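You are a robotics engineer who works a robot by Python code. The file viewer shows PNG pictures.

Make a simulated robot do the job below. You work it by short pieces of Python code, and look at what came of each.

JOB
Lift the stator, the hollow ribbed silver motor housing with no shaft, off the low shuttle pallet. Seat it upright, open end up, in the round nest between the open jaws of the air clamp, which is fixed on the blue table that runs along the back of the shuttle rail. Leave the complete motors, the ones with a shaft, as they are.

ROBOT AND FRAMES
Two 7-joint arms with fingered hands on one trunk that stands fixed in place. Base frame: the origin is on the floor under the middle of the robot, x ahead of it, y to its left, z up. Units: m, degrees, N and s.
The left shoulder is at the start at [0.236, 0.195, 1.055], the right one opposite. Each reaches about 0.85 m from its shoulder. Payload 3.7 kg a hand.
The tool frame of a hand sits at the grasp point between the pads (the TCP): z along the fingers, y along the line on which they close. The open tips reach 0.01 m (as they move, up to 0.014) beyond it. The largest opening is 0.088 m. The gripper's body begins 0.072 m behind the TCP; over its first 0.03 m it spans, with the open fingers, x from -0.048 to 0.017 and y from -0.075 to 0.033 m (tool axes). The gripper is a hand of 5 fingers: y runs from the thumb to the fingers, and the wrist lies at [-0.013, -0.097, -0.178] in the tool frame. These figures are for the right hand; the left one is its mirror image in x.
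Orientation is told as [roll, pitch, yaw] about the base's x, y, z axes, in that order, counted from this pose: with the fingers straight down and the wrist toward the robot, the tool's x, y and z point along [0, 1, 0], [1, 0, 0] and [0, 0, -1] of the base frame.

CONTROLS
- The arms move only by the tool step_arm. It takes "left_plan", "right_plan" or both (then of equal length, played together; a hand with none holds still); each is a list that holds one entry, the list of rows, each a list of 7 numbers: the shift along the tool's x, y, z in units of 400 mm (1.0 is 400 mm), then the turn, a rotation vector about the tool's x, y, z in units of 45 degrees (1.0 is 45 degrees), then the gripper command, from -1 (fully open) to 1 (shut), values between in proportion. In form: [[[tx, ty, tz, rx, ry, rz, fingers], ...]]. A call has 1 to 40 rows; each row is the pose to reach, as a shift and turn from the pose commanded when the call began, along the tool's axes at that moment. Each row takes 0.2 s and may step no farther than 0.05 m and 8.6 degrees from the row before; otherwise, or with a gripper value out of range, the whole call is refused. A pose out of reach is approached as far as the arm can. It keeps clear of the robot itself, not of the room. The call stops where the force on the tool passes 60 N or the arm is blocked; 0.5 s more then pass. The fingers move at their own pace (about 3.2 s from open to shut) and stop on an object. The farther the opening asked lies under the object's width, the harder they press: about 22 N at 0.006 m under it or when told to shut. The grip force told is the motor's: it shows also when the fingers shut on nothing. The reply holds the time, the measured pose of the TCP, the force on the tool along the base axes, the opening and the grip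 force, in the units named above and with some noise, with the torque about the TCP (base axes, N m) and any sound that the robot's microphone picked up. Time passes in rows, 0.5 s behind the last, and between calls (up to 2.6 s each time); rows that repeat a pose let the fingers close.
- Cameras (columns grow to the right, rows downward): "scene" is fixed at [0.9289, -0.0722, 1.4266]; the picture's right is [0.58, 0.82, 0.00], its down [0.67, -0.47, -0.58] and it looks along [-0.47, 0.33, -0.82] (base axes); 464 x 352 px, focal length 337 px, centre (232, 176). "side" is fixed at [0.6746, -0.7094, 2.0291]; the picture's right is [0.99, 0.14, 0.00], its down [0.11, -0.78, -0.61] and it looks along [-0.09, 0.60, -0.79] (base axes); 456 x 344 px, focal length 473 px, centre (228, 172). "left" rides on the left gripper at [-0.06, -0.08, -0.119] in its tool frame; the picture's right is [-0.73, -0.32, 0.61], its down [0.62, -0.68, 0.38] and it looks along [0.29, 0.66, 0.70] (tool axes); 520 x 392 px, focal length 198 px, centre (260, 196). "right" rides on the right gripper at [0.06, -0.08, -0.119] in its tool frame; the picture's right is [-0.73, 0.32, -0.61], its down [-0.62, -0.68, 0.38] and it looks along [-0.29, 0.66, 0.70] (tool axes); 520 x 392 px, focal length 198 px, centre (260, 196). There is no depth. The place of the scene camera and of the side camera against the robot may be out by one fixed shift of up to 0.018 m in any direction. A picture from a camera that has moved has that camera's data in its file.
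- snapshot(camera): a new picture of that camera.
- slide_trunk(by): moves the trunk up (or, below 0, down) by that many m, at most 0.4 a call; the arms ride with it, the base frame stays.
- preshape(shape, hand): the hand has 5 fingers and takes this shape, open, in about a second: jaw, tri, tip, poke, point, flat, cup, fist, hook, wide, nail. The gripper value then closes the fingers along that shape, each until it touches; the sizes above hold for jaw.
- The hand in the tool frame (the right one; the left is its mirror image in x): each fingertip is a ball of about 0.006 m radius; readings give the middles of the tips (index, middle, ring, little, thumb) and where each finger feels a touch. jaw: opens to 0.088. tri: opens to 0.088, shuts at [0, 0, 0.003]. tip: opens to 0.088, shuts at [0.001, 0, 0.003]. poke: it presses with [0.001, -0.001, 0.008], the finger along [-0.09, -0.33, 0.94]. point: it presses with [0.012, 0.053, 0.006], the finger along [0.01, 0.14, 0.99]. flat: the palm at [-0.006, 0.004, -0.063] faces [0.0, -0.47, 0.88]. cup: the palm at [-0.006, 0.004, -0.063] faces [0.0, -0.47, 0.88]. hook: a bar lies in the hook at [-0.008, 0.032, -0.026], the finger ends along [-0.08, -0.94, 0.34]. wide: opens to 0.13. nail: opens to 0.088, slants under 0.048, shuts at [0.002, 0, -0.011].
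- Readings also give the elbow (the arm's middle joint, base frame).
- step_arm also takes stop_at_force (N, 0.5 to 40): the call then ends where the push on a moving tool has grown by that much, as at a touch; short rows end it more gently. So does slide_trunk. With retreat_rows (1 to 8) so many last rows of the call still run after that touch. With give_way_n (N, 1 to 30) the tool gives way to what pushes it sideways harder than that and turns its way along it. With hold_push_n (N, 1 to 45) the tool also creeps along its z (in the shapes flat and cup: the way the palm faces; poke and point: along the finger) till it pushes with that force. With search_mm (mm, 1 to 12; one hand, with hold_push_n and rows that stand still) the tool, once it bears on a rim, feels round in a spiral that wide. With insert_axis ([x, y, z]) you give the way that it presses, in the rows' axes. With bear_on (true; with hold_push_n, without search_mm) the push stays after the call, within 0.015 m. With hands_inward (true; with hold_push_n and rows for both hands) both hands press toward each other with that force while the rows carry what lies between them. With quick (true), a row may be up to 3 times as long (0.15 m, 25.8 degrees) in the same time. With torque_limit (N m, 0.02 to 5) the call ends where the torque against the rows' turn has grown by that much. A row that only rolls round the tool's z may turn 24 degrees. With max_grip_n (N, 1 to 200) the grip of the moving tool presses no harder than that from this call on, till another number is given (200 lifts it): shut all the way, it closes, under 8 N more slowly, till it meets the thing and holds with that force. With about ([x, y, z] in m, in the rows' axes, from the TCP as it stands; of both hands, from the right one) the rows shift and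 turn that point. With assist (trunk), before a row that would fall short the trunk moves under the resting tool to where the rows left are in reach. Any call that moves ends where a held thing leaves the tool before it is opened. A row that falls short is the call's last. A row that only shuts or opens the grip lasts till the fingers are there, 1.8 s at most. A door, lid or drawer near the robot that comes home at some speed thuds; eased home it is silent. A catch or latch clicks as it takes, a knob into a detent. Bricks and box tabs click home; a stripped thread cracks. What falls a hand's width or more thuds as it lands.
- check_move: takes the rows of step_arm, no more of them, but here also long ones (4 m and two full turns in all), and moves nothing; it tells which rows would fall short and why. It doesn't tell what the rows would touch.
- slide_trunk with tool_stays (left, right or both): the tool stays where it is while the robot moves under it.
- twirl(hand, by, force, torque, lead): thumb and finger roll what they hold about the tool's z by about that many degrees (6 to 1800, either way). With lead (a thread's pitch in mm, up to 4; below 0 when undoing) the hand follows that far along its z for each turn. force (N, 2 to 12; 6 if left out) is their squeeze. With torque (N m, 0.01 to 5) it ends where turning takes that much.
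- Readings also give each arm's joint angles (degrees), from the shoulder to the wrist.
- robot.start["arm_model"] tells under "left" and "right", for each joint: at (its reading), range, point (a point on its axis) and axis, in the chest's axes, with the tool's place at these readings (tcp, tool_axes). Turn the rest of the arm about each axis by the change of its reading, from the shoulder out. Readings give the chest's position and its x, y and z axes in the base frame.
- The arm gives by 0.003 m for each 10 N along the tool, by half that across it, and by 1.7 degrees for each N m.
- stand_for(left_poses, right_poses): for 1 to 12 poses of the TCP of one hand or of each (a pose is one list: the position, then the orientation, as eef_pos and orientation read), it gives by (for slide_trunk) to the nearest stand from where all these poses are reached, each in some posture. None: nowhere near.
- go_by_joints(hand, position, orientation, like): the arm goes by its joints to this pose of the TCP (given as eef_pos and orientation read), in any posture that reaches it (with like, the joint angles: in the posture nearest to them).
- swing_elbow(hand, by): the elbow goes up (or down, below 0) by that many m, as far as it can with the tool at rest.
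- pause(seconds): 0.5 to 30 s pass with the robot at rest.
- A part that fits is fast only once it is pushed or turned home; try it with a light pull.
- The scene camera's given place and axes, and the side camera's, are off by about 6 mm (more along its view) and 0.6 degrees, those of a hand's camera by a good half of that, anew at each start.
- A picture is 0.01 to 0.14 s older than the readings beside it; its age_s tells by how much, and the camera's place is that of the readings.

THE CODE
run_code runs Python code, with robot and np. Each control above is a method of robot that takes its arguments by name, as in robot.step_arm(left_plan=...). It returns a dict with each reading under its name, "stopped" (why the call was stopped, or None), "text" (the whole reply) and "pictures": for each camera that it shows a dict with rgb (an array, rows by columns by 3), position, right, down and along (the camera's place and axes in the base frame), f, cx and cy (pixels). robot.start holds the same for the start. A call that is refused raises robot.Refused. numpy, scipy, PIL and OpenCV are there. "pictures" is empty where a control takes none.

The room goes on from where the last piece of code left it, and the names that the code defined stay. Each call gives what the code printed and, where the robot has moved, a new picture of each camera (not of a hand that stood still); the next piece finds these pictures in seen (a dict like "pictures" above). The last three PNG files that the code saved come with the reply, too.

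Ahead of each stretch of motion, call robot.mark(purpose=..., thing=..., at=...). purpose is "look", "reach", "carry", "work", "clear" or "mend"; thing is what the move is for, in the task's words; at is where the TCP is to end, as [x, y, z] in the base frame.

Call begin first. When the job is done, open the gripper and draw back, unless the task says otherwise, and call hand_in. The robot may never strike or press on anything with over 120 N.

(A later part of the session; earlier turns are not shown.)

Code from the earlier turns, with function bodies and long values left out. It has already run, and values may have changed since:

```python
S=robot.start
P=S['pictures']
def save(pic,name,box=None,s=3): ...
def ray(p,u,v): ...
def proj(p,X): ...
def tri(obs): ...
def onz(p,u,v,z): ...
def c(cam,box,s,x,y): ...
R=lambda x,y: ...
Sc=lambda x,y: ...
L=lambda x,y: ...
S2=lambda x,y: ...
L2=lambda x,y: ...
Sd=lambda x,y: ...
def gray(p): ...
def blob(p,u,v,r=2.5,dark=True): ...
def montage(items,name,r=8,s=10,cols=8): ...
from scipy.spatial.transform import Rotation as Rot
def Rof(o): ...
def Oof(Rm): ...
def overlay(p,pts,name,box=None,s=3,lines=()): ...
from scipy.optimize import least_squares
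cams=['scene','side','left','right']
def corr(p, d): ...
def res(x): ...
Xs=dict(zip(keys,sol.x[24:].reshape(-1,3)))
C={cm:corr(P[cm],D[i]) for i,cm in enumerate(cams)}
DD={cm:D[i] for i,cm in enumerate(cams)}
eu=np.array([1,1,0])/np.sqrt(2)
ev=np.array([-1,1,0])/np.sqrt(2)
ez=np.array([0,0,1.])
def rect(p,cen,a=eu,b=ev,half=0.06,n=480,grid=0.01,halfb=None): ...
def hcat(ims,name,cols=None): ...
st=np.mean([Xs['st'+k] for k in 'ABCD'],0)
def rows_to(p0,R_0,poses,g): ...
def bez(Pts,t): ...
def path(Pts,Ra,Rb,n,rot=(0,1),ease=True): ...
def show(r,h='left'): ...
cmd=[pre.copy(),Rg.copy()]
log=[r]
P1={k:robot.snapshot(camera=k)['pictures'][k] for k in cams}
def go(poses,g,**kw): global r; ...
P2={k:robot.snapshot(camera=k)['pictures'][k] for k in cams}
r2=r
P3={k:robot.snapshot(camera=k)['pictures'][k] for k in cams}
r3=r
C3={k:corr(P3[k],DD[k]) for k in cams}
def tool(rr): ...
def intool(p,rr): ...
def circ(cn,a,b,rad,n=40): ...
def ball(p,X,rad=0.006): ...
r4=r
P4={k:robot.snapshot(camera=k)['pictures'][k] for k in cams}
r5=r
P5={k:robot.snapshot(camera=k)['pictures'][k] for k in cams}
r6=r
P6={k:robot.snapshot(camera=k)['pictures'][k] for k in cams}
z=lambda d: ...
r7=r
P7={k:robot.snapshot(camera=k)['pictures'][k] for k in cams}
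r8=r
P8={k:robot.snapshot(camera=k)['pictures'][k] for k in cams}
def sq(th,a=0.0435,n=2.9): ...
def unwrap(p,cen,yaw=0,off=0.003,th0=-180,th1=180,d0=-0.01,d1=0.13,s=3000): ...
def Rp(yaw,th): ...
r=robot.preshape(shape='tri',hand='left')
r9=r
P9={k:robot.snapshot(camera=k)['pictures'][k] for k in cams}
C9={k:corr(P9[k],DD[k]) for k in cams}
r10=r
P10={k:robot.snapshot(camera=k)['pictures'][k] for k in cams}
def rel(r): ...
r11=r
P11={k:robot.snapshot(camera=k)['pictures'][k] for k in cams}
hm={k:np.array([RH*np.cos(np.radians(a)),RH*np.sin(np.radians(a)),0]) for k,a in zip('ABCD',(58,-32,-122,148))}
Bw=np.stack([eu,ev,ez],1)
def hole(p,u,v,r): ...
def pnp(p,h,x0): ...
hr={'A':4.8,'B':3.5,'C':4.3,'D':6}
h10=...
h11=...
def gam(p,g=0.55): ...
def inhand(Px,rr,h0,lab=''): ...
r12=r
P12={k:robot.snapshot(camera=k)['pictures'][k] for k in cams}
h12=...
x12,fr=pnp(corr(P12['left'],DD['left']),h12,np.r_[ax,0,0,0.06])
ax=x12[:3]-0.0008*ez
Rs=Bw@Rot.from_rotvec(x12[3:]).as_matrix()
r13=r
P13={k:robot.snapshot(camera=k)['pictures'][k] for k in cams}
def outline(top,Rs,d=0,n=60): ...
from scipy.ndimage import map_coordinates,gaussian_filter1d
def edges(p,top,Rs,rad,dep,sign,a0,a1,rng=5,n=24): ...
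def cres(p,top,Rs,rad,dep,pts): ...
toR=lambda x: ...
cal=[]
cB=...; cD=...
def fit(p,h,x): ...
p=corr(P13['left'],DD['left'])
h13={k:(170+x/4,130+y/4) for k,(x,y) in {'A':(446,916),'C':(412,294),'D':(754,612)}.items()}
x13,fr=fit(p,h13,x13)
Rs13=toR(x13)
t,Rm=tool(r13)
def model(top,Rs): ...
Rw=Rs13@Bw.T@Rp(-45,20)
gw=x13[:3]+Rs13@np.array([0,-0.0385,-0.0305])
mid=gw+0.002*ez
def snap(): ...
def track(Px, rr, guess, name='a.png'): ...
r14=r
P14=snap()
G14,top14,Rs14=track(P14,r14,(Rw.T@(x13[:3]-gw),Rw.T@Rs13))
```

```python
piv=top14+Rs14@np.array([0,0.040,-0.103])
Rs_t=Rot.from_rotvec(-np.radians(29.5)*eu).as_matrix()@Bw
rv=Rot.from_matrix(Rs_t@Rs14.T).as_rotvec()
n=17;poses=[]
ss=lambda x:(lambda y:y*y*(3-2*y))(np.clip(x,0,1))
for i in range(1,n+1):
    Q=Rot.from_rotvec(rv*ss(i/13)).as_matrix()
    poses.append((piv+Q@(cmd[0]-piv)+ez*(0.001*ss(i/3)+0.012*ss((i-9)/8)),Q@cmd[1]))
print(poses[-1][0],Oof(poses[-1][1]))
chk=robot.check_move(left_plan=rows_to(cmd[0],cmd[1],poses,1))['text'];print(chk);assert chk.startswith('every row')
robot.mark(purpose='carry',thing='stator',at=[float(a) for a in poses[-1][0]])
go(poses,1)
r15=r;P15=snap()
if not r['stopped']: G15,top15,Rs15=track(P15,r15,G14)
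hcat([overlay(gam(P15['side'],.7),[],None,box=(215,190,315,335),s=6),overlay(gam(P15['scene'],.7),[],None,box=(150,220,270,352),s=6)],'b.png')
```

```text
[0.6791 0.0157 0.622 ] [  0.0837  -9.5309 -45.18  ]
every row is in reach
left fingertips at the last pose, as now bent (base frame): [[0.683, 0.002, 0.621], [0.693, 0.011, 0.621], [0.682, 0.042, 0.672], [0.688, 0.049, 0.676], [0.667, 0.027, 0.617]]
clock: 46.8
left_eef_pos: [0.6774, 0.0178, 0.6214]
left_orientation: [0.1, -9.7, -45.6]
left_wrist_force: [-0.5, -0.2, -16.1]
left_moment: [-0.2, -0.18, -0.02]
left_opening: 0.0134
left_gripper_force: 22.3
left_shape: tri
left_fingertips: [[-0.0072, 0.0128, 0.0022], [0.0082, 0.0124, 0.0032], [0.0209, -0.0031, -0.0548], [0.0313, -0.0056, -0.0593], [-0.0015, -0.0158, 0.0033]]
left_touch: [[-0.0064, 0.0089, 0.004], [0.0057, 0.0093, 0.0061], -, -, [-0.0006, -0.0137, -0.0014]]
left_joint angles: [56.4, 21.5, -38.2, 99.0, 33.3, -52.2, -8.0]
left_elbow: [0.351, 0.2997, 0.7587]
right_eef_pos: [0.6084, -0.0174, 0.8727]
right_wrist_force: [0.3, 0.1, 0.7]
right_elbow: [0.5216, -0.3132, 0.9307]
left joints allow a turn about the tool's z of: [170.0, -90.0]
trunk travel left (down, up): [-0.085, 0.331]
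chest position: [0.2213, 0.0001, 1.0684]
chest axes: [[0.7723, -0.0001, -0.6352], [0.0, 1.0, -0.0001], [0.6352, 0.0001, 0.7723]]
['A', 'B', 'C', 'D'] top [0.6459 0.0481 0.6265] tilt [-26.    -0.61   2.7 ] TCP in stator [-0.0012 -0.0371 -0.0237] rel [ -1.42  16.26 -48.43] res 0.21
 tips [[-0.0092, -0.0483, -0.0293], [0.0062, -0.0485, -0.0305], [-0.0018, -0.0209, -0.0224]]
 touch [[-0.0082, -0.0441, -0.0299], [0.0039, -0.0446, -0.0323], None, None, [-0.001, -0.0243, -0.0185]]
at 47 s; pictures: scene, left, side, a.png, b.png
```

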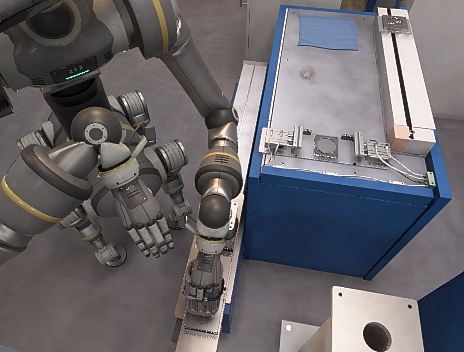

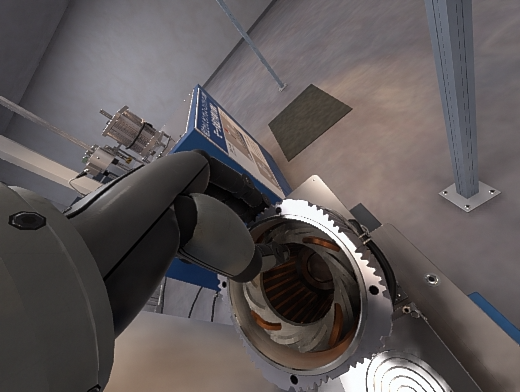

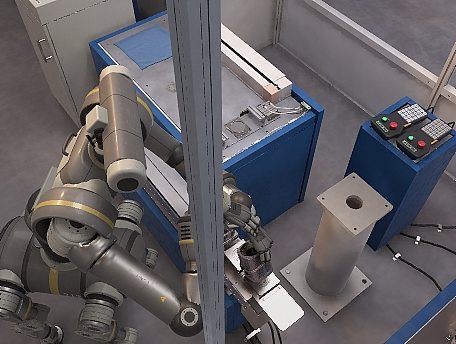

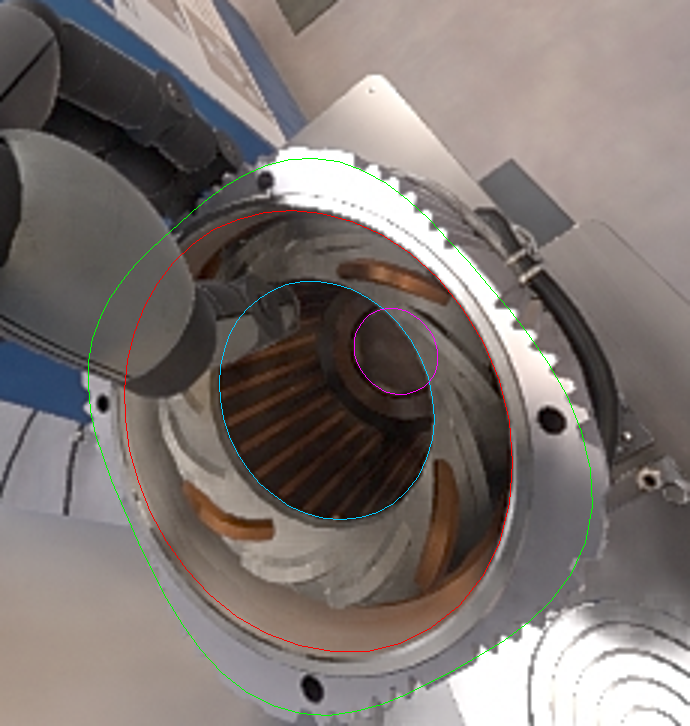

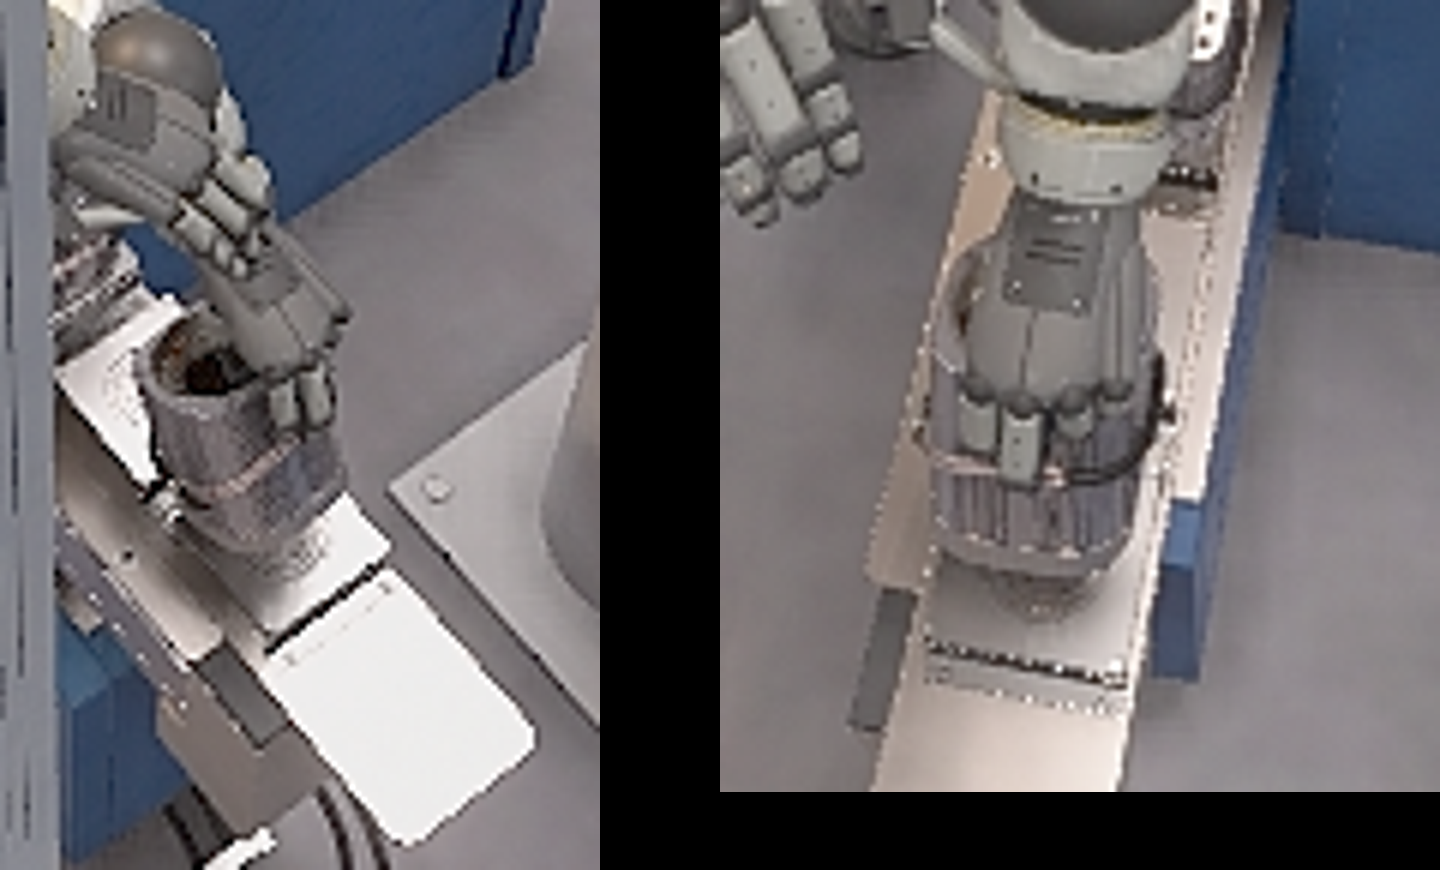

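```python
fit_full=fit
def fit(p,h,x):
    return pnp(p,h,x) if len(h)==4 else fit_full(p,h,x)
track(P14,r14,G14,None);G15,top15,Rs15=track(P15,r15,G15,None)
print('far edge over pivot',top15+Rs15@np.array([0,0.040,-0.103])-piv)
dn=cmd[0]-0.005*ez
robot.mark(purpose='mend',thing='stator',at=[float(a) for a in dn])
go(path([cmd[0],dn],cmd[1],cmd[1],3),1)
r16=r;P16=snap()
if not r['stopped']: G16,top16,Rs16=track(P16,r16,G15)
```

```text
['A', 'B', 'C', 'D'] top [0.6958 0.0052 0.6051] tilt [5.5  1.75 0.42] TCP in stator [-0.0008 -0.0366 -0.0276] rel [  0.46  19.02 -45.59] res 0.02
 tips [[-0.0077, -0.049, -0.0346], [0.0057, -0.0487, -0.0344], [-0.0009, -0.0215, -0.0245]]
 touch [[-0.0078, -0.0458, -0.0349], [0.0043, -0.0459, -0.0381], None, None, [-0.0003, -0.0247, -0.0239]]
['A', 'B', 'C', 'D'] top [0.6456 0.0483 0.6276] tilt [-26.07   1.51   2.54] TCP in stator [-0.0005 -0.0369 -0.0249] rel [  0.76  16.41 -48.14] res 0.23
 tips [[-0.0083, -0.0481, -0.0307], [0.0071, -0.0483, -0.0314], [-0.0011, -0.0207, -0.0236]]
 touch [[-0.0072, -0.0439, -0.0313], [0.0049, -0.0444, -0.0333], None, None, [-0.0004, -0.0241, -0.0197]]
far edge over pivot [-0.009   0.0011  0.0113]
clock: 48.1
left_eef_pos: [0.6782, 0.0168, 0.6172]
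left_orientation: [0.1, -9.2, -45.7]
left_wrist_force: [0.2, 0.6, -16.7]
left_moment: [-0.21, -0.19, 0.02]
left_opening: 0.0132
left_gripper_force: 21.6
left_shape: tri
left_fingertips: [[-0.0072, 0.0128, 0.0022], [0.0091, 0.0112, 0.0027], [0.0209, -0.0031, -0.0548], [0.0313, -0.0056, -0.0593], [0.0003, -0.0154, 0.0024]]
left_touch: [[-0.0073, 0.0096, 0.0038], [0.0076, 0.0092, 0.0044], -, -, [0.0005, -0.013, -0.0008]]
left_joint angles: [56.5, 21.4, -38.3, 98.4, 33.2, -52.3, -8.1]
left_elbow: [0.3499, 0.298, 0.7593]
right_eef_pos: [0.6084, -0.0174, 0.8723]
right_wrist_force: [0.2, -0.2, 0.8]
right_elbow: [0.5216, -0.3132, 0.9307]
left joints allow a turn about the tool's z of: [170.0, -90.0]
trunk travel left (down, up): [-0.085, 0.331]
chest position: [0.2214, 0.0001, 1.0684]
chest axes: [[0.7722, -0.0001, -0.6353], [0.0, 1.0, -0.0001], [0.6353, 0.0001, 0.7722]]
['A', 'B', 'C', 'D'] top [0.6454 0.0496 0.6222] tilt [-25.69   0.75   1.19] TCP in stator [-0.0008 -0.0396 -0.0246] rel [  0.26  16.5  -46.9 ] res 0.15
 tips [[-0.0083, -0.051, -0.0304], [0.008, -0.0499, -0.0304], [0.0001, -0.0242, -0.0226]]
 touch [[-0.0083, -0.0475, -0.031], [0.0066, -0.0474, -0.0314], None, None, [0.0001, -0.0274, -0.0202]]
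at 48 s; pictures: scene, left, side, a.png
```

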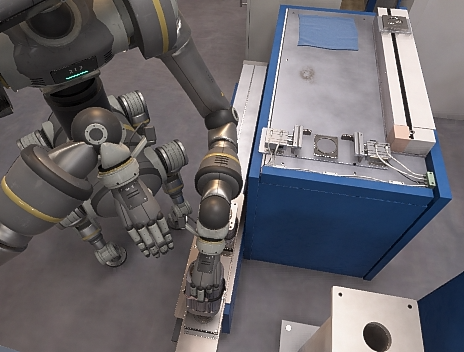

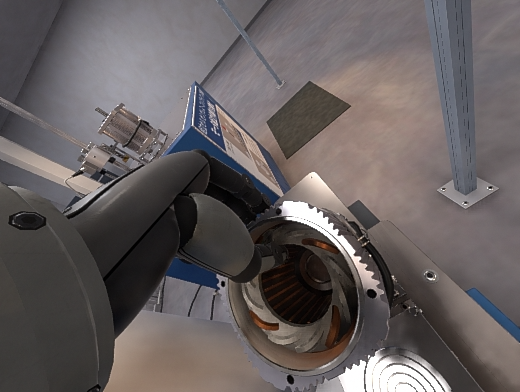

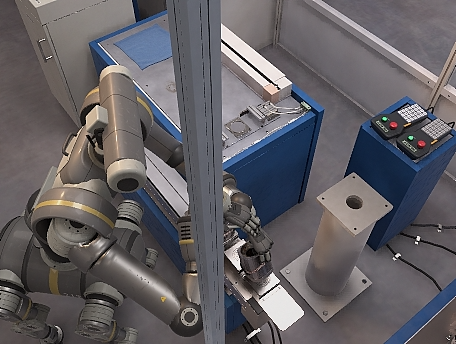

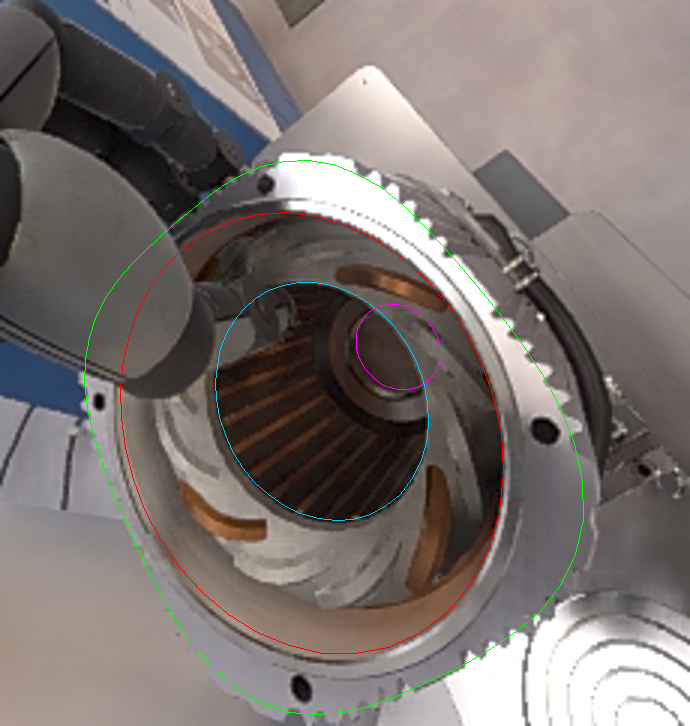

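```python
Ts=[intool(Px['left'],rr) for Px,rr in((P,S),(P1,log[0]),(P2,r2),(P3,r3),(P4,r4),(P5,r5),(P6,r6),(P7,r7),(P8,r8),(P9,r9),(P10,r10),(P11,r11),(P12,r12),(P13,r13),(P14,r14),(P15,r15),(P16,r16))]
print(np.array([T['position'] for T in Ts]))
TC={k:np.median([T[k] for T in Ts],0) for k in('position','right','down','along')};print(TC)
def camat(pic,t,Rm):
    q=dict(pic);q['position']=t+Rm@TC['position']
    for k in('right','down','along'): q[k]=Rm@TC[k]
    return q
def trk(Px,rr,G,name=None): return track({'left':camat(Px['left'],*tool(rr))},rr,G,name)
for Px,rr,G in((P14,r14,G14),(P15,r15,G15),(P16,r16,G16)): trk(Px,rr,G)
def brief(r): print({k:r.get(k) for k in('clock','stopped','left_eef_pos','left_orientation','left_wrist_force','left_mean force','left_moment','left_gripper_force','left_elbow')},[l for l in r['text'].split('\n') if 'sound' in l or 'heard' in l or 'short' in l])
show=brief
go([(cmd[0],cmd[1])]*4,1,max_grip_n=18)
r17=r;P17=snap()
if not r['stopped']:
    G17,_,_=trk(P17,r17,G16)
    go([(cmd[0],cmd[1])]*2,1,max_grip_n=200)
    r18=r;P18=snap();G18,top18,Rs18=trk(P18,r18,G17,'a.png')
```

```text
[[-0.0602 -0.078  -0.1201]
 [-0.0601 -0.0785 -0.1184]
 [-0.06   -0.0797 -0.121 ]
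 [-0.0599 -0.0787 -0.1201]
 [-0.0601 -0.0803 -0.12  ]
 [-0.0605 -0.0814 -0.1198]
 [-0.06   -0.0808 -0.1208]
 [-0.0607 -0.0801 -0.1198]
 [-0.0601 -0.0801 -0.1186]
 [-0.0587 -0.0808 -0.1193]
 [-0.0596 -0.0808 -0.1186]
 [-0.0594 -0.0805 -0.1201]
 [-0.0597 -0.081  -0.1208]
 [-0.0597 -0.0823 -0.1211]
 [-0.0594 -0.0792 -0.1201]
 [-0.0592 -0.0786 -0.1203]
 [-0.0599 -0.0811 -0.1195]]
{'position': array([-0.0599, -0.0803, -0.1201]), 'right': array([-0.7262, -0.3224,  0.6069]), 'down': array([ 0.6237, -0.6812,  0.3838]), 'along': array([0.2899, 0.6576, 0.6955])}
['A', 'B', 'C', 'D'] top [0.695  0.0054 0.6056] tilt [5.41 1.71 0.3 ] TCP in stator [-0.0004 -0.0372 -0.028 ] rel [  0.41  19.11 -45.5 ] res 0.02
 tips [[-0.0073, -0.0497, -0.035], [0.0061, -0.0494, -0.0349], [-0.0006, -0.0222, -0.0249]]
 touch [[-0.0073, -0.0465, -0.0353], [0.0047, -0.0465, -0.0386], None, None, [0.0001, -0.0254, -0.0243]]
['A', 'B', 'C', 'D'] top [0.6439 0.0492 0.627 ] tilt [-25.95   1.43   2.56] TCP in stator [-0.     -0.0389 -0.0252] rel [  0.67  16.28 -48.18] res 0.23
 tips [[-0.0079, -0.0501, -0.0309], [0.0076, -0.0503, -0.0316], [-0.0006, -0.0227, -0.0239]]
 touch [[-0.0068, -0.0459, -0.0316], [0.0053, -0.0464, -0.0336], None, None, [0.0, -0.0261, -0.02]]
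['A', 'B', 'C', 'D'] top [0.6459 0.0491 0.6229] tilt [-25.67   0.79   1.2 ] TCP in stator [-0.0007 -0.0387 -0.0249] rel [  0.3   16.48 -46.91] res 0.15
 tips [[-0.0082, -0.0501, -0.0307], [0.0081, -0.049, -0.0306], [0.0002, -0.0233, -0.0228]]
 touch [[-0.0082, -0.0466, -0.0313], [0.0067, -0.0465, -0.0317], None, None, [0.0002, -0.0265, -0.0204]]
{'clock': 49.8, 'stopped': None, 'left_eef_pos': [0.679, 0.0156, 0.6267], 'left_orientation': [0.2, -9.8, -45.8], 'left_wrist_force': [0.2, 0.2, 0.8], 'left_mean force': [-0.09, -0.18, -14.42], 'left_moment': [0.03, -0.05, 0.05], 'left_gripper_force': 15.5, 'left_elbow': [0.3534, 0.3016, 0.7608]} []
['D'] top [0.6422 0.0456 0.6416] tilt [-22.75  -1.62  -2.94] TCP in stator [ 0.0063 -0.0375 -0.0321] rel [ -1.15  12.96 -42.86] res 0.22
 tips [[-0.0005, -0.0445, -0.0347], [0.0145, -0.0434, -0.0336], [0.0055, -0.04, -0.0285]]
 touch []
{'clock': 50.7, 'stopped': 'stopped in row 2 (left hand): the held thing left the tool; the commanded pose is now the measured one', 'left_eef_pos': [0.6767, 0.0161, 0.6196], 'left_orientation': [0.1, -9.6, -45.7], 'left_wrist_force': [0.1, 0.3, 0.2], 'left_mean force': [0.46, -0.63, 3.01], 'left_moment': [0.01, 0.0, -0.03], 'left_gripper_force': 22.0, 'left_elbow': [0.3505, 0.3008, 0.758]} []
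Traceback (most recent call last):
  File "code37", line 9, in trk
    def trk(Px,rr,G,name=None): return track({'left':camat(Px['left'],*tool(rr))},rr,G,name)
                                       ~~~~~^^^^^^^^^^^^^^^^^^^^^^^^^^^^^^^^^^^^^^^^^^^^^^^^
  File "code34", line 24, in track
    x,_=pnp(p,h,x);x,fr=fit(p,h,x);top=x[:3];Rs=toR(x)
        ~~~^^^^^^^
  File "code28", line 16, in pnp
    s=least_squares(f,x0,x_scale=[.01]*3+[.1]*3);return s.x,s.fun
  File "code28", line 15, in f
    return np.concatenate([proj(p,x[:3]+Rs@hm[k])-h[k] for k in h])
           ~~~~~~~~~~~~~~^^^^^^^^^^^^^^^^^^^^^^^^^^^^^^^^^^^^^^^^^^
ValueError: need at least one array to concatenate
at 51 s; pictures: scene, left, side
```

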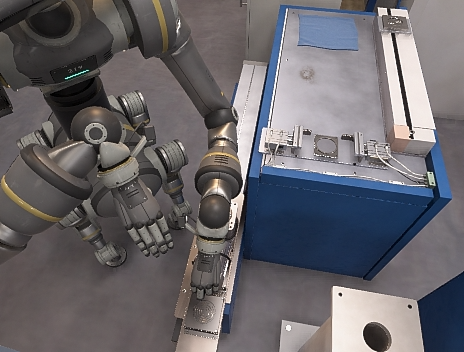

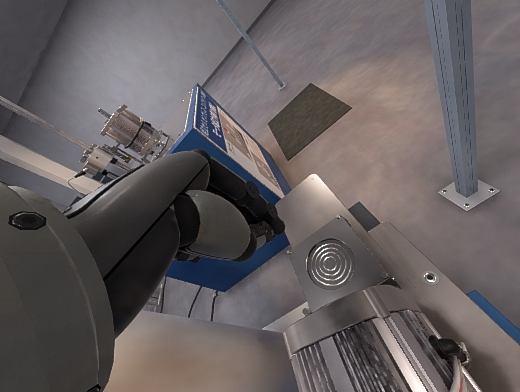

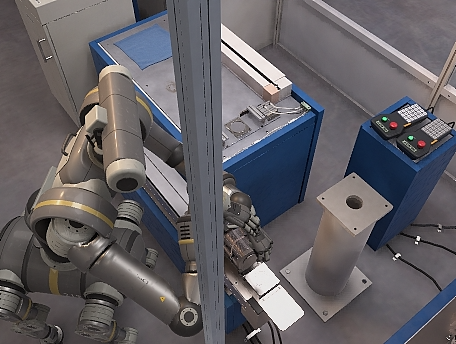

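```python
cmd[0],cmd[1]=tool(r)
P19=snap();r19=r
hcat([overlay(gam(Px['left'],.7),[],None,box=(220,160,520,392),s=3) for Px in(P17,P18,P19)],'a.png',2)
hcat([overlay(gam(Px['side'],.7),[],None,box=(200,180,310,320),s=5) for Px in(P17,P18,P19)],'b.png')
hcat([overlay(gam(P19['right'],.8),[],None,box=(0,130,260,350),s=4),overlay(gam(P19['scene'],.7),[],None,box=(160,180,270,352),s=5)],'c.png')
```

```text
at 51 s; pictures: a.png, b.png
```

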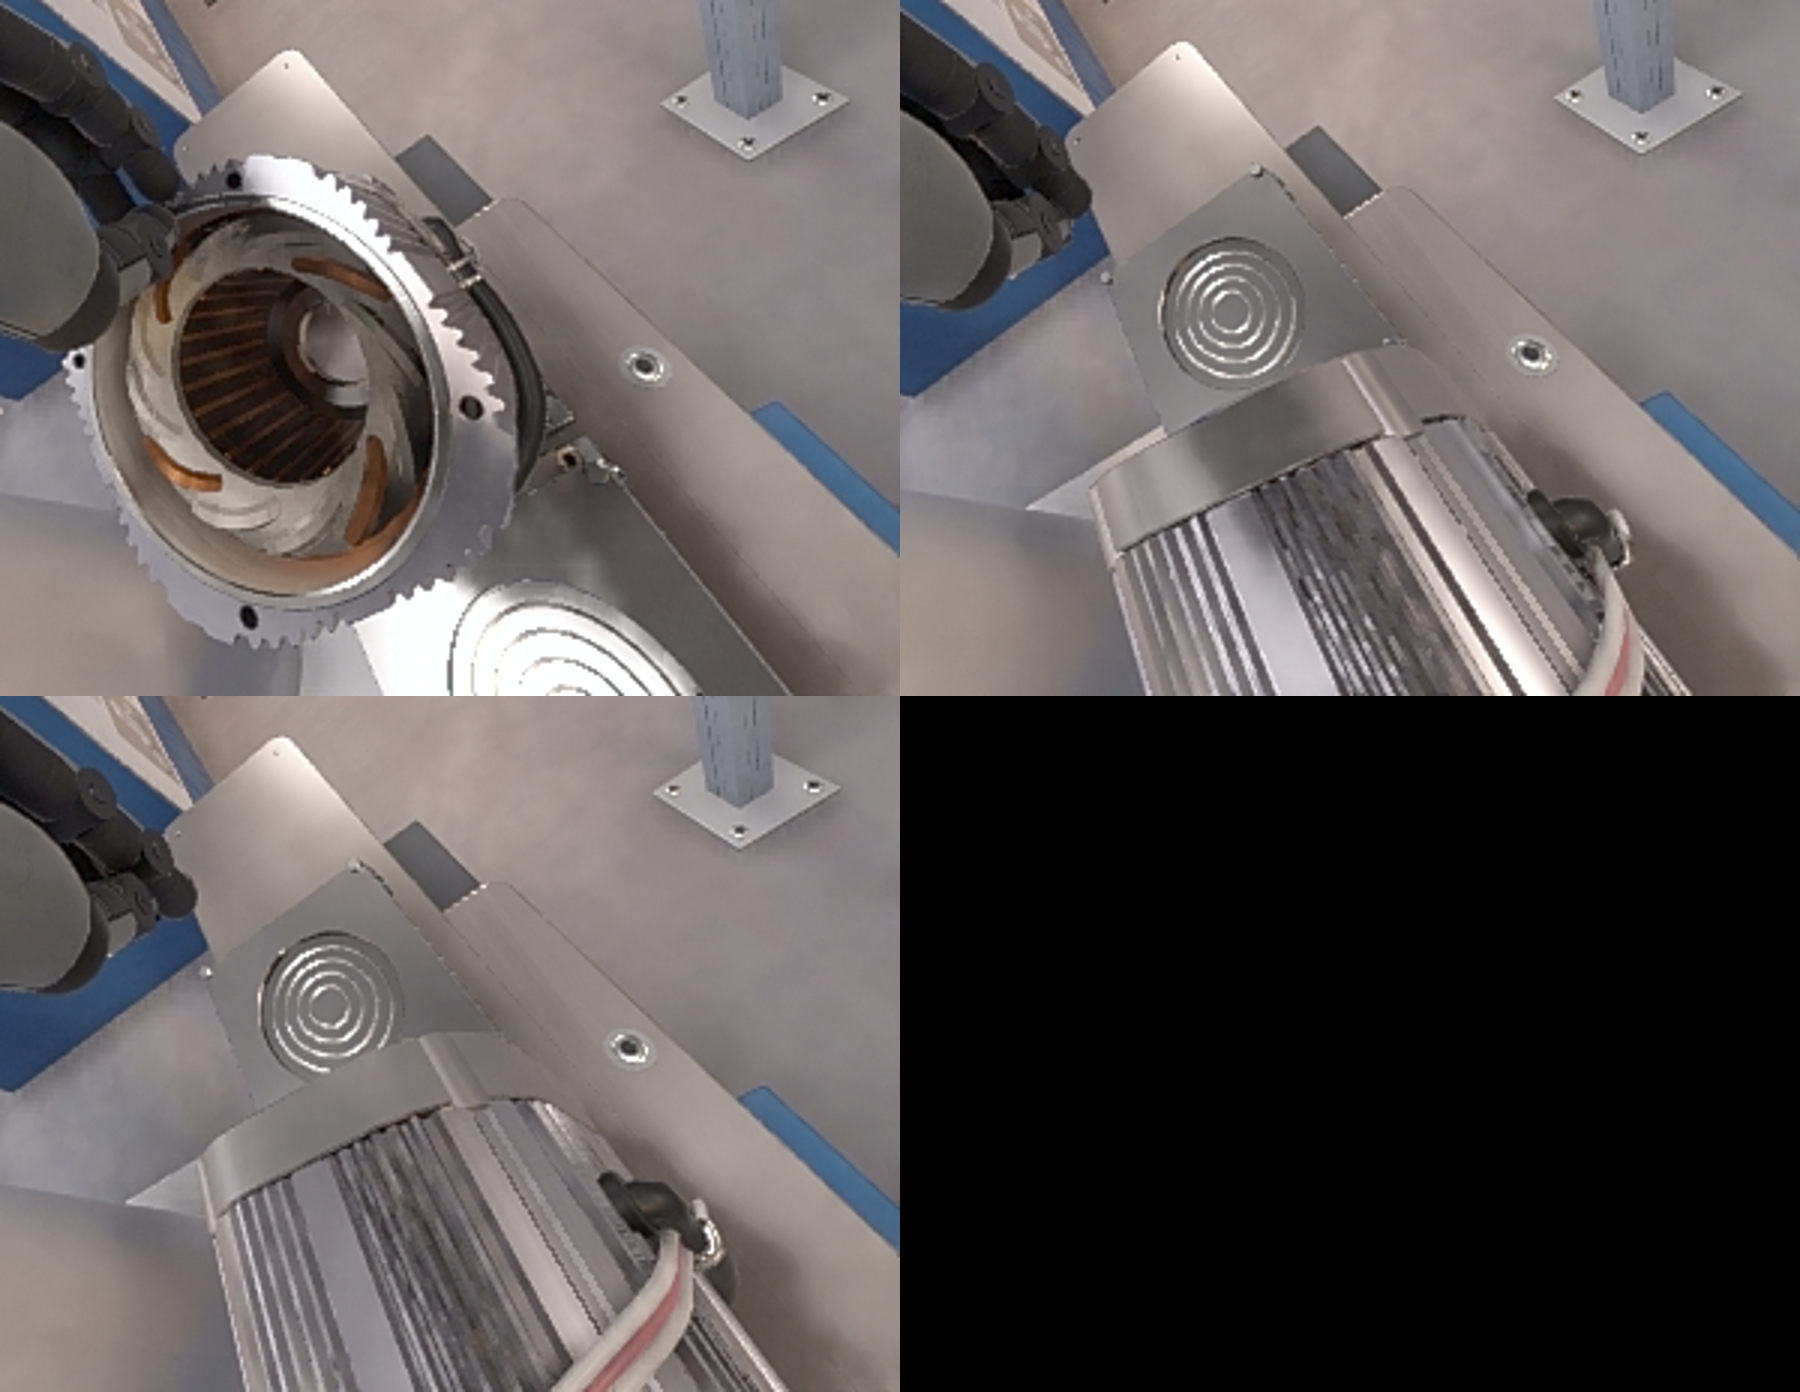

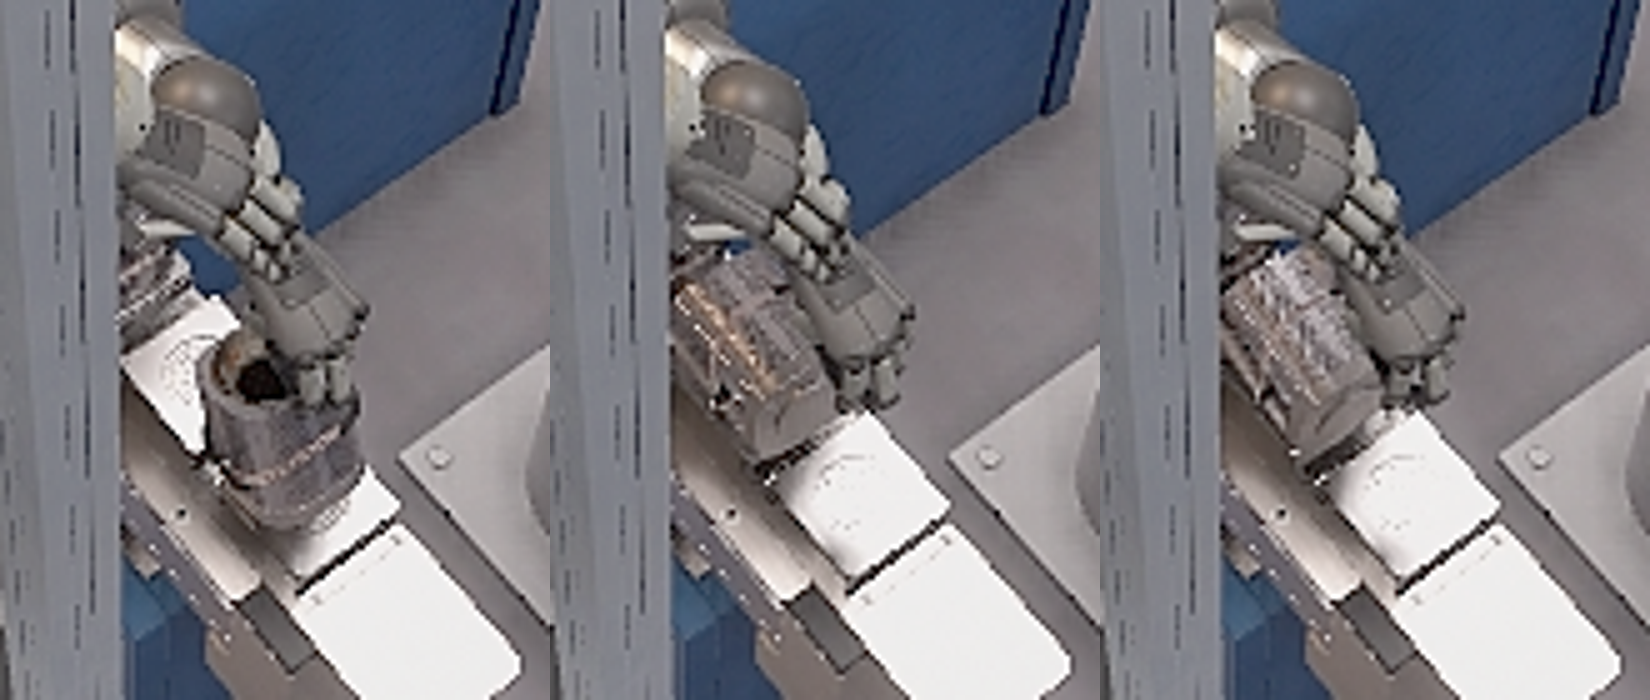

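```python
P20=snap()
hcat([overlay(gam(P20['right'],.8),[],None,box=(0,130,260,350),s=4),overlay(gam(P20['scene'],.7),[],None,box=(160,180,270,352),s=5)],'d.png')
hcat([overlay(gam(Px['left'],.7),[],None,box=(260,200,520,392),s=3) for Px in(P19,P20)],'e.png',2)
print(robot.snapshot(camera='left')['text'])
print(r['text'])
```

```text
taken
clock: 50.7
left_eef_pos: [0.6767, 0.0161, 0.6196]
left_orientation: [0.1, -9.6, -45.7]
left_wrist_force: [0.1, 0.3, 0.2]
left_mean force: [0.46, -0.63, 3.01]
left_moment: [0.01, 0.0, -0.03]
left_opening: 0.0006
left_gripper_force: 22.0
left_shape: tri
left_fingertips: [[-0.0064, 0.0035, 0.003], [0.0082, 0.0069, 0.0011], [0.0207, -0.0058, -0.0474], [0.0291, -0.0069, -0.0517], [0.0009, 0.0003, 0.0006]]
left_joint angles: [56.4, 21.4, -38.3, 98.5, 33.3, -51.9, -8.2]
left_elbow: [0.3505, 0.3008, 0.758]
right_eef_pos: [0.6075, -0.0184, 0.8717]
right_orientation: [0.0, -0.1, 0.0]
right_wrist_force: [-0.5, 1.0, 0.2]
right_mean force: [-0.06, 0.15, 0.01]
right_moment: [-0.05, 0.0, -0.02]
right_opening: 0.0874
right_gripper_force: 0.1
right_shape: jaw
right_fingertips: [[0.0053, 0.0481, 0.0027], [-0.0084, 0.0508, 0.0031], [-0.0233, 0.05, -0.0001], [-0.037, 0.0482, -0.0159], [0.0, -0.0498, 0.0007]]
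right_joint angles: [103.6, 25.7, -65.8, 130.9, -141.1, 113.7, -98.9]
right_elbow: [0.5214, -0.3153, 0.9269]
left joints allow a turn about the tool's z of: [170.0, -90.0]
trunk travel left (down, up): [-0.085, 0.331]
chest position: [0.2195, 0.0006, 1.069]
chest axes: [[0.7733, 0.0, -0.6341], [0.0, 1.0, 0.0001], [0.6341, -0.0001, 0.7733]]
stopped in row 2 (left hand): the held thing left the tool; the commanded pose is now the measured one
at 51 s; pictures: e.png
```

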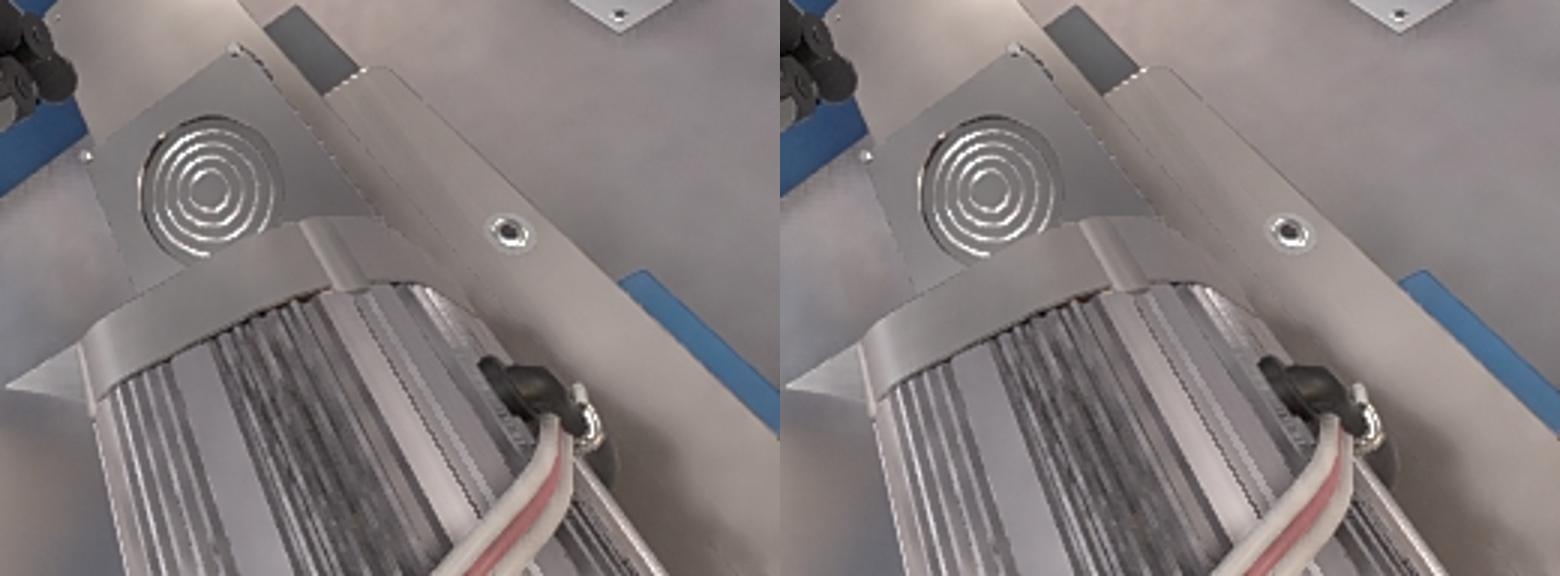

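```python
C20={k:corr(P20[k],DD[k]) for k in cams};C20['left']=corr(camat(P20['left'],*tool(r19)),DD['left'])
overlay(gam(C20['right'],.8),[Xs['m3'],Xs['m4']],'a.png',box=(0,130,260,350),s=5)
overlay(gam(C20['scene'],.7),[Xs['m%d'%i] for i in(1,2,3,4)],'b.png',box=(160,180,270,352),s=6)
overlay(gam(C20['side'],.7),[],'c.png',box=(215,215,295,305),s=12)
print(P20['left']['position'],C20['left']['position'])
```

```text
[0.5665 0.0465 0.7235] [0.5693 0.0454 0.7239]
at 51 s; pictures: a.png, b.png, c.png
```

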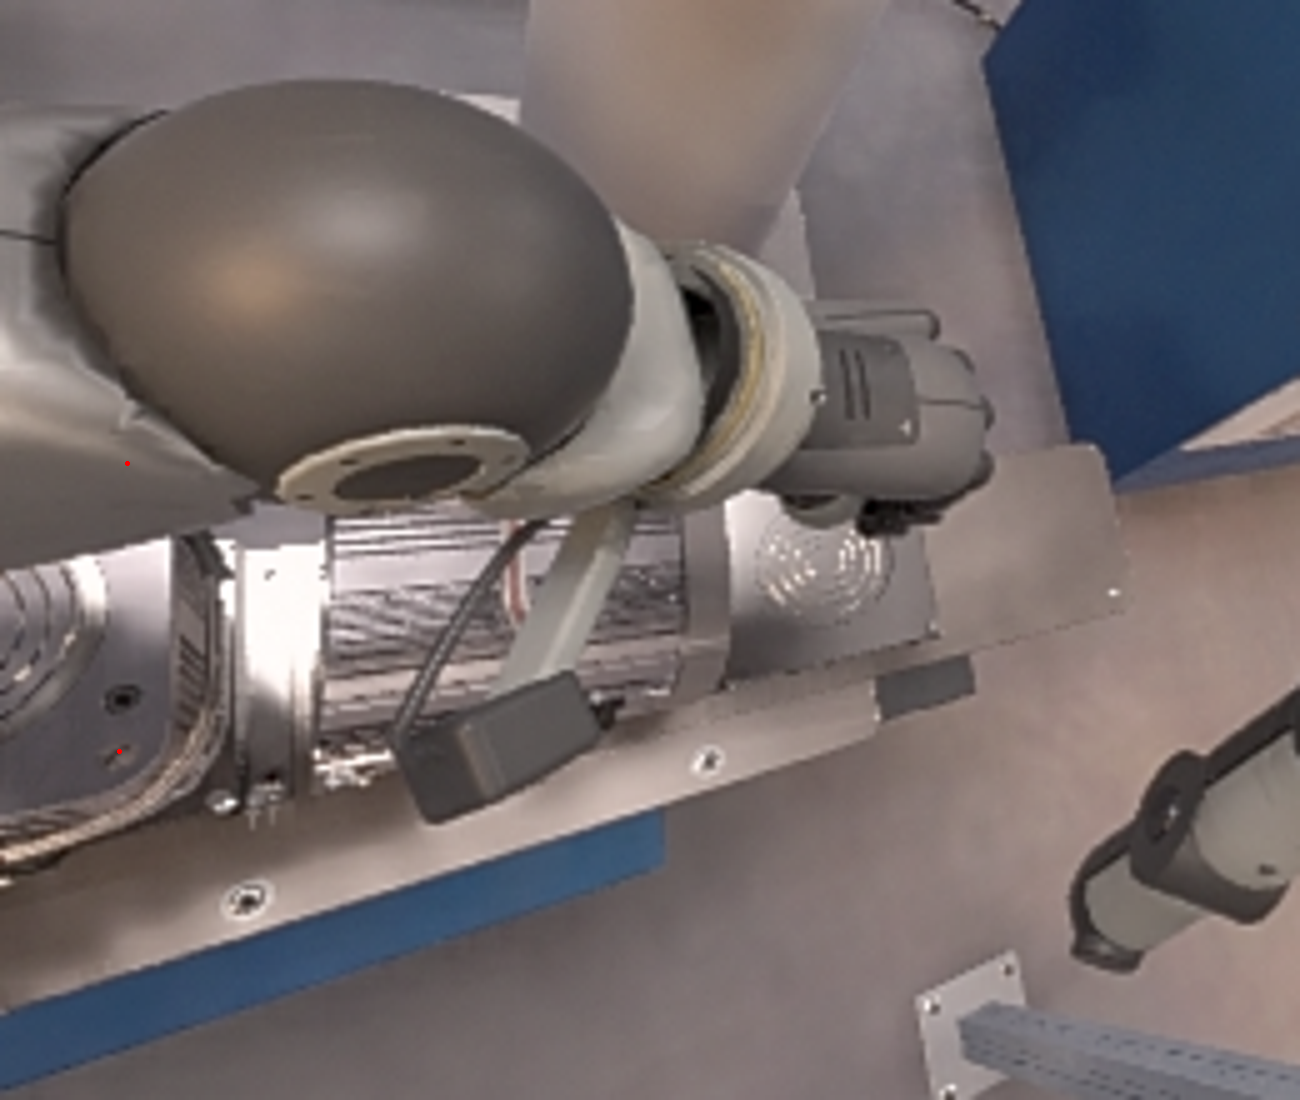

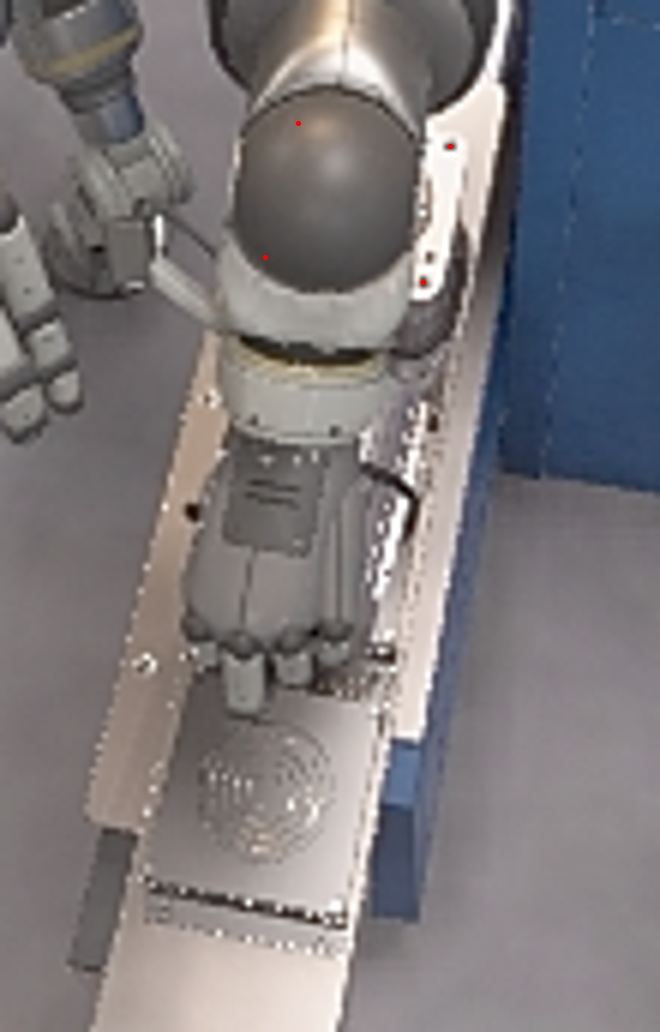

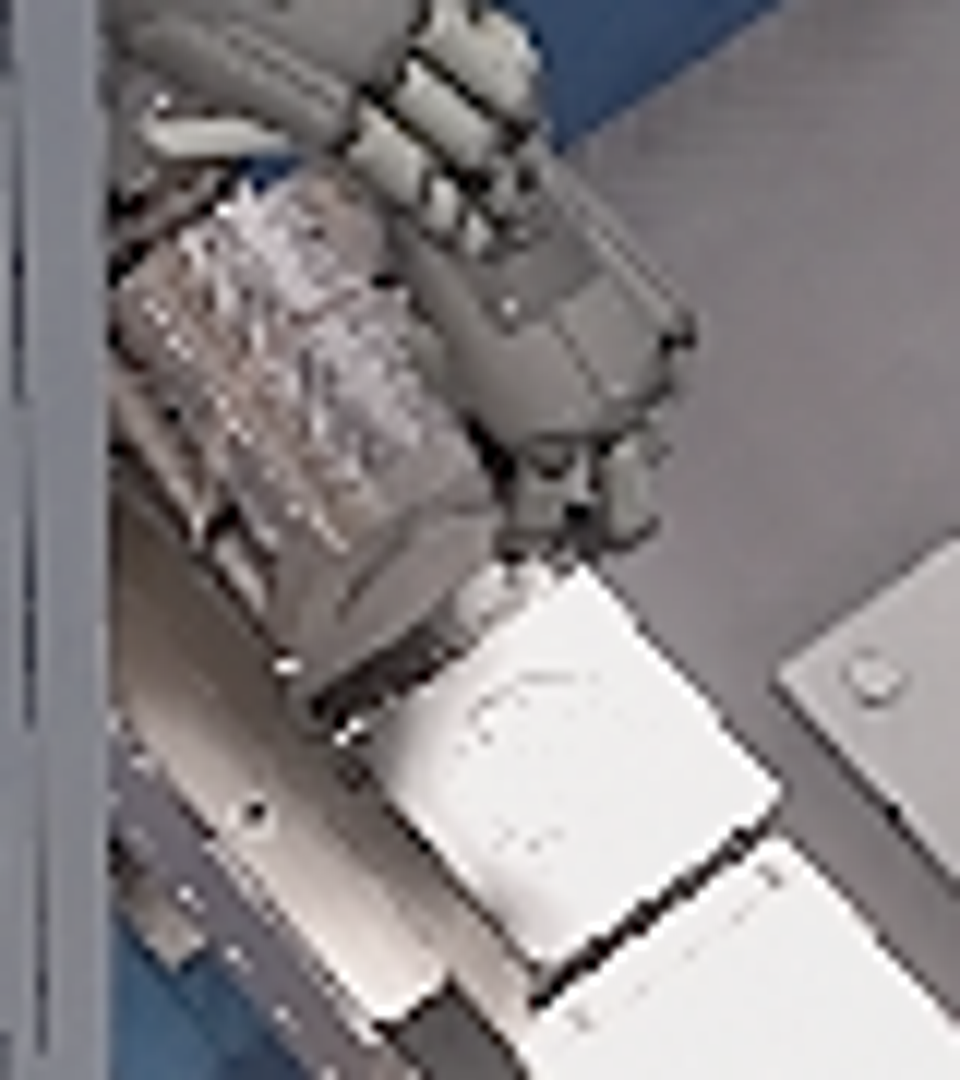

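```python
C20['right']=corr(P20['right'],DD['right'])
W=lambda u,v,z:np.array([st[0],st[1],0])+u*eu+v*ev+z*ez
UV=lambda X:np.array([(X-st)@eu,(X-st)@ev,X[2]])
# seat corners and pocket centre
print('pocket',UV(tri([(C20['left'],260+209/3,200+190/3),(C20['right'],823/5,130+560/5),(C20['scene'],160+266/6,180+790/6),(C20['side'],215+563/12,215+765/12)])[0]))
print('corner',UV(tri([(C20['left'],260+235/3,200+49/3),(C20['right'],933/5,130+632/5),(C20['scene'],160+145/6,180+876/6),(C20['side'],215+540/12,215+968/12)])[0]))
hcat([rect(gam(C20['left'],.8),W(0,0,0.498),half=0.06,n=480),rect(gam(C20['scene'],.8),W(0,0,0.498),half=0.06,n=480),rect(gam(C20['side'],1),W(0,0,0.498),half=0.06,n=480),rect(C9['left'],W(0,0.117,0.498),half=0.06,n=480),rect(C['scene'],W(0,0.117,0.498),half=0.06,n=480),rect(C3['side'],W(0,0.117,0.498),half=0.06,n=480)],'a.png',3)
def lying(u,v,z,yaw,roll=0):
    a=np.array([np.cos(np.radians(yaw)),np.sin(np.radians(yaw)),0]);Rs=np.stack([np.cross(-ez,a),-ez,a],1)
    return W(u,v,z),Rot.from_rotvec(np.radians(roll)*a).as_matrix()@Rs
def body(top,Rs): return [outline(top,Rs),outline(top,Rs,0.088),outline(top,Rs,0.103),circ(top-0.110*Rs[:,2],Rs[:,0],Rs[:,1],.029),np.array([top-0.0435*Rs[:,1],top-0.0435*Rs[:,1]-0.103*Rs[:,2]])]
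tl,Rl=lying(0,0.162,0.5415,135)
def views(tl,Rl,Cx,name):
    hcat([overlay(gam(Cx['left'],.8),[],None,box=(260,220,520,392),s=3,lines=body(tl,Rl)),overlay(gam(Cx['right'],.8),[],None,box=(40,200,190,310),s=5,lines=body(tl,Rl)),overlay(gam(Cx['side'],.7),[],None,box=(215,220,285,285),s=9,lines=body(tl,Rl)),overlay(gam(Cx['scene'],.7),[],None,box=(175,230,255,300),s=8,lines=body(tl,Rl))],name,2)
views(tl,Rl,C20,'b.png')
```

```text
pocket [0.0007 0.0013 0.4907]
corner [-0.0431 -0.0428  0.4921]
at 51 s; pictures: a.png, b.png
```

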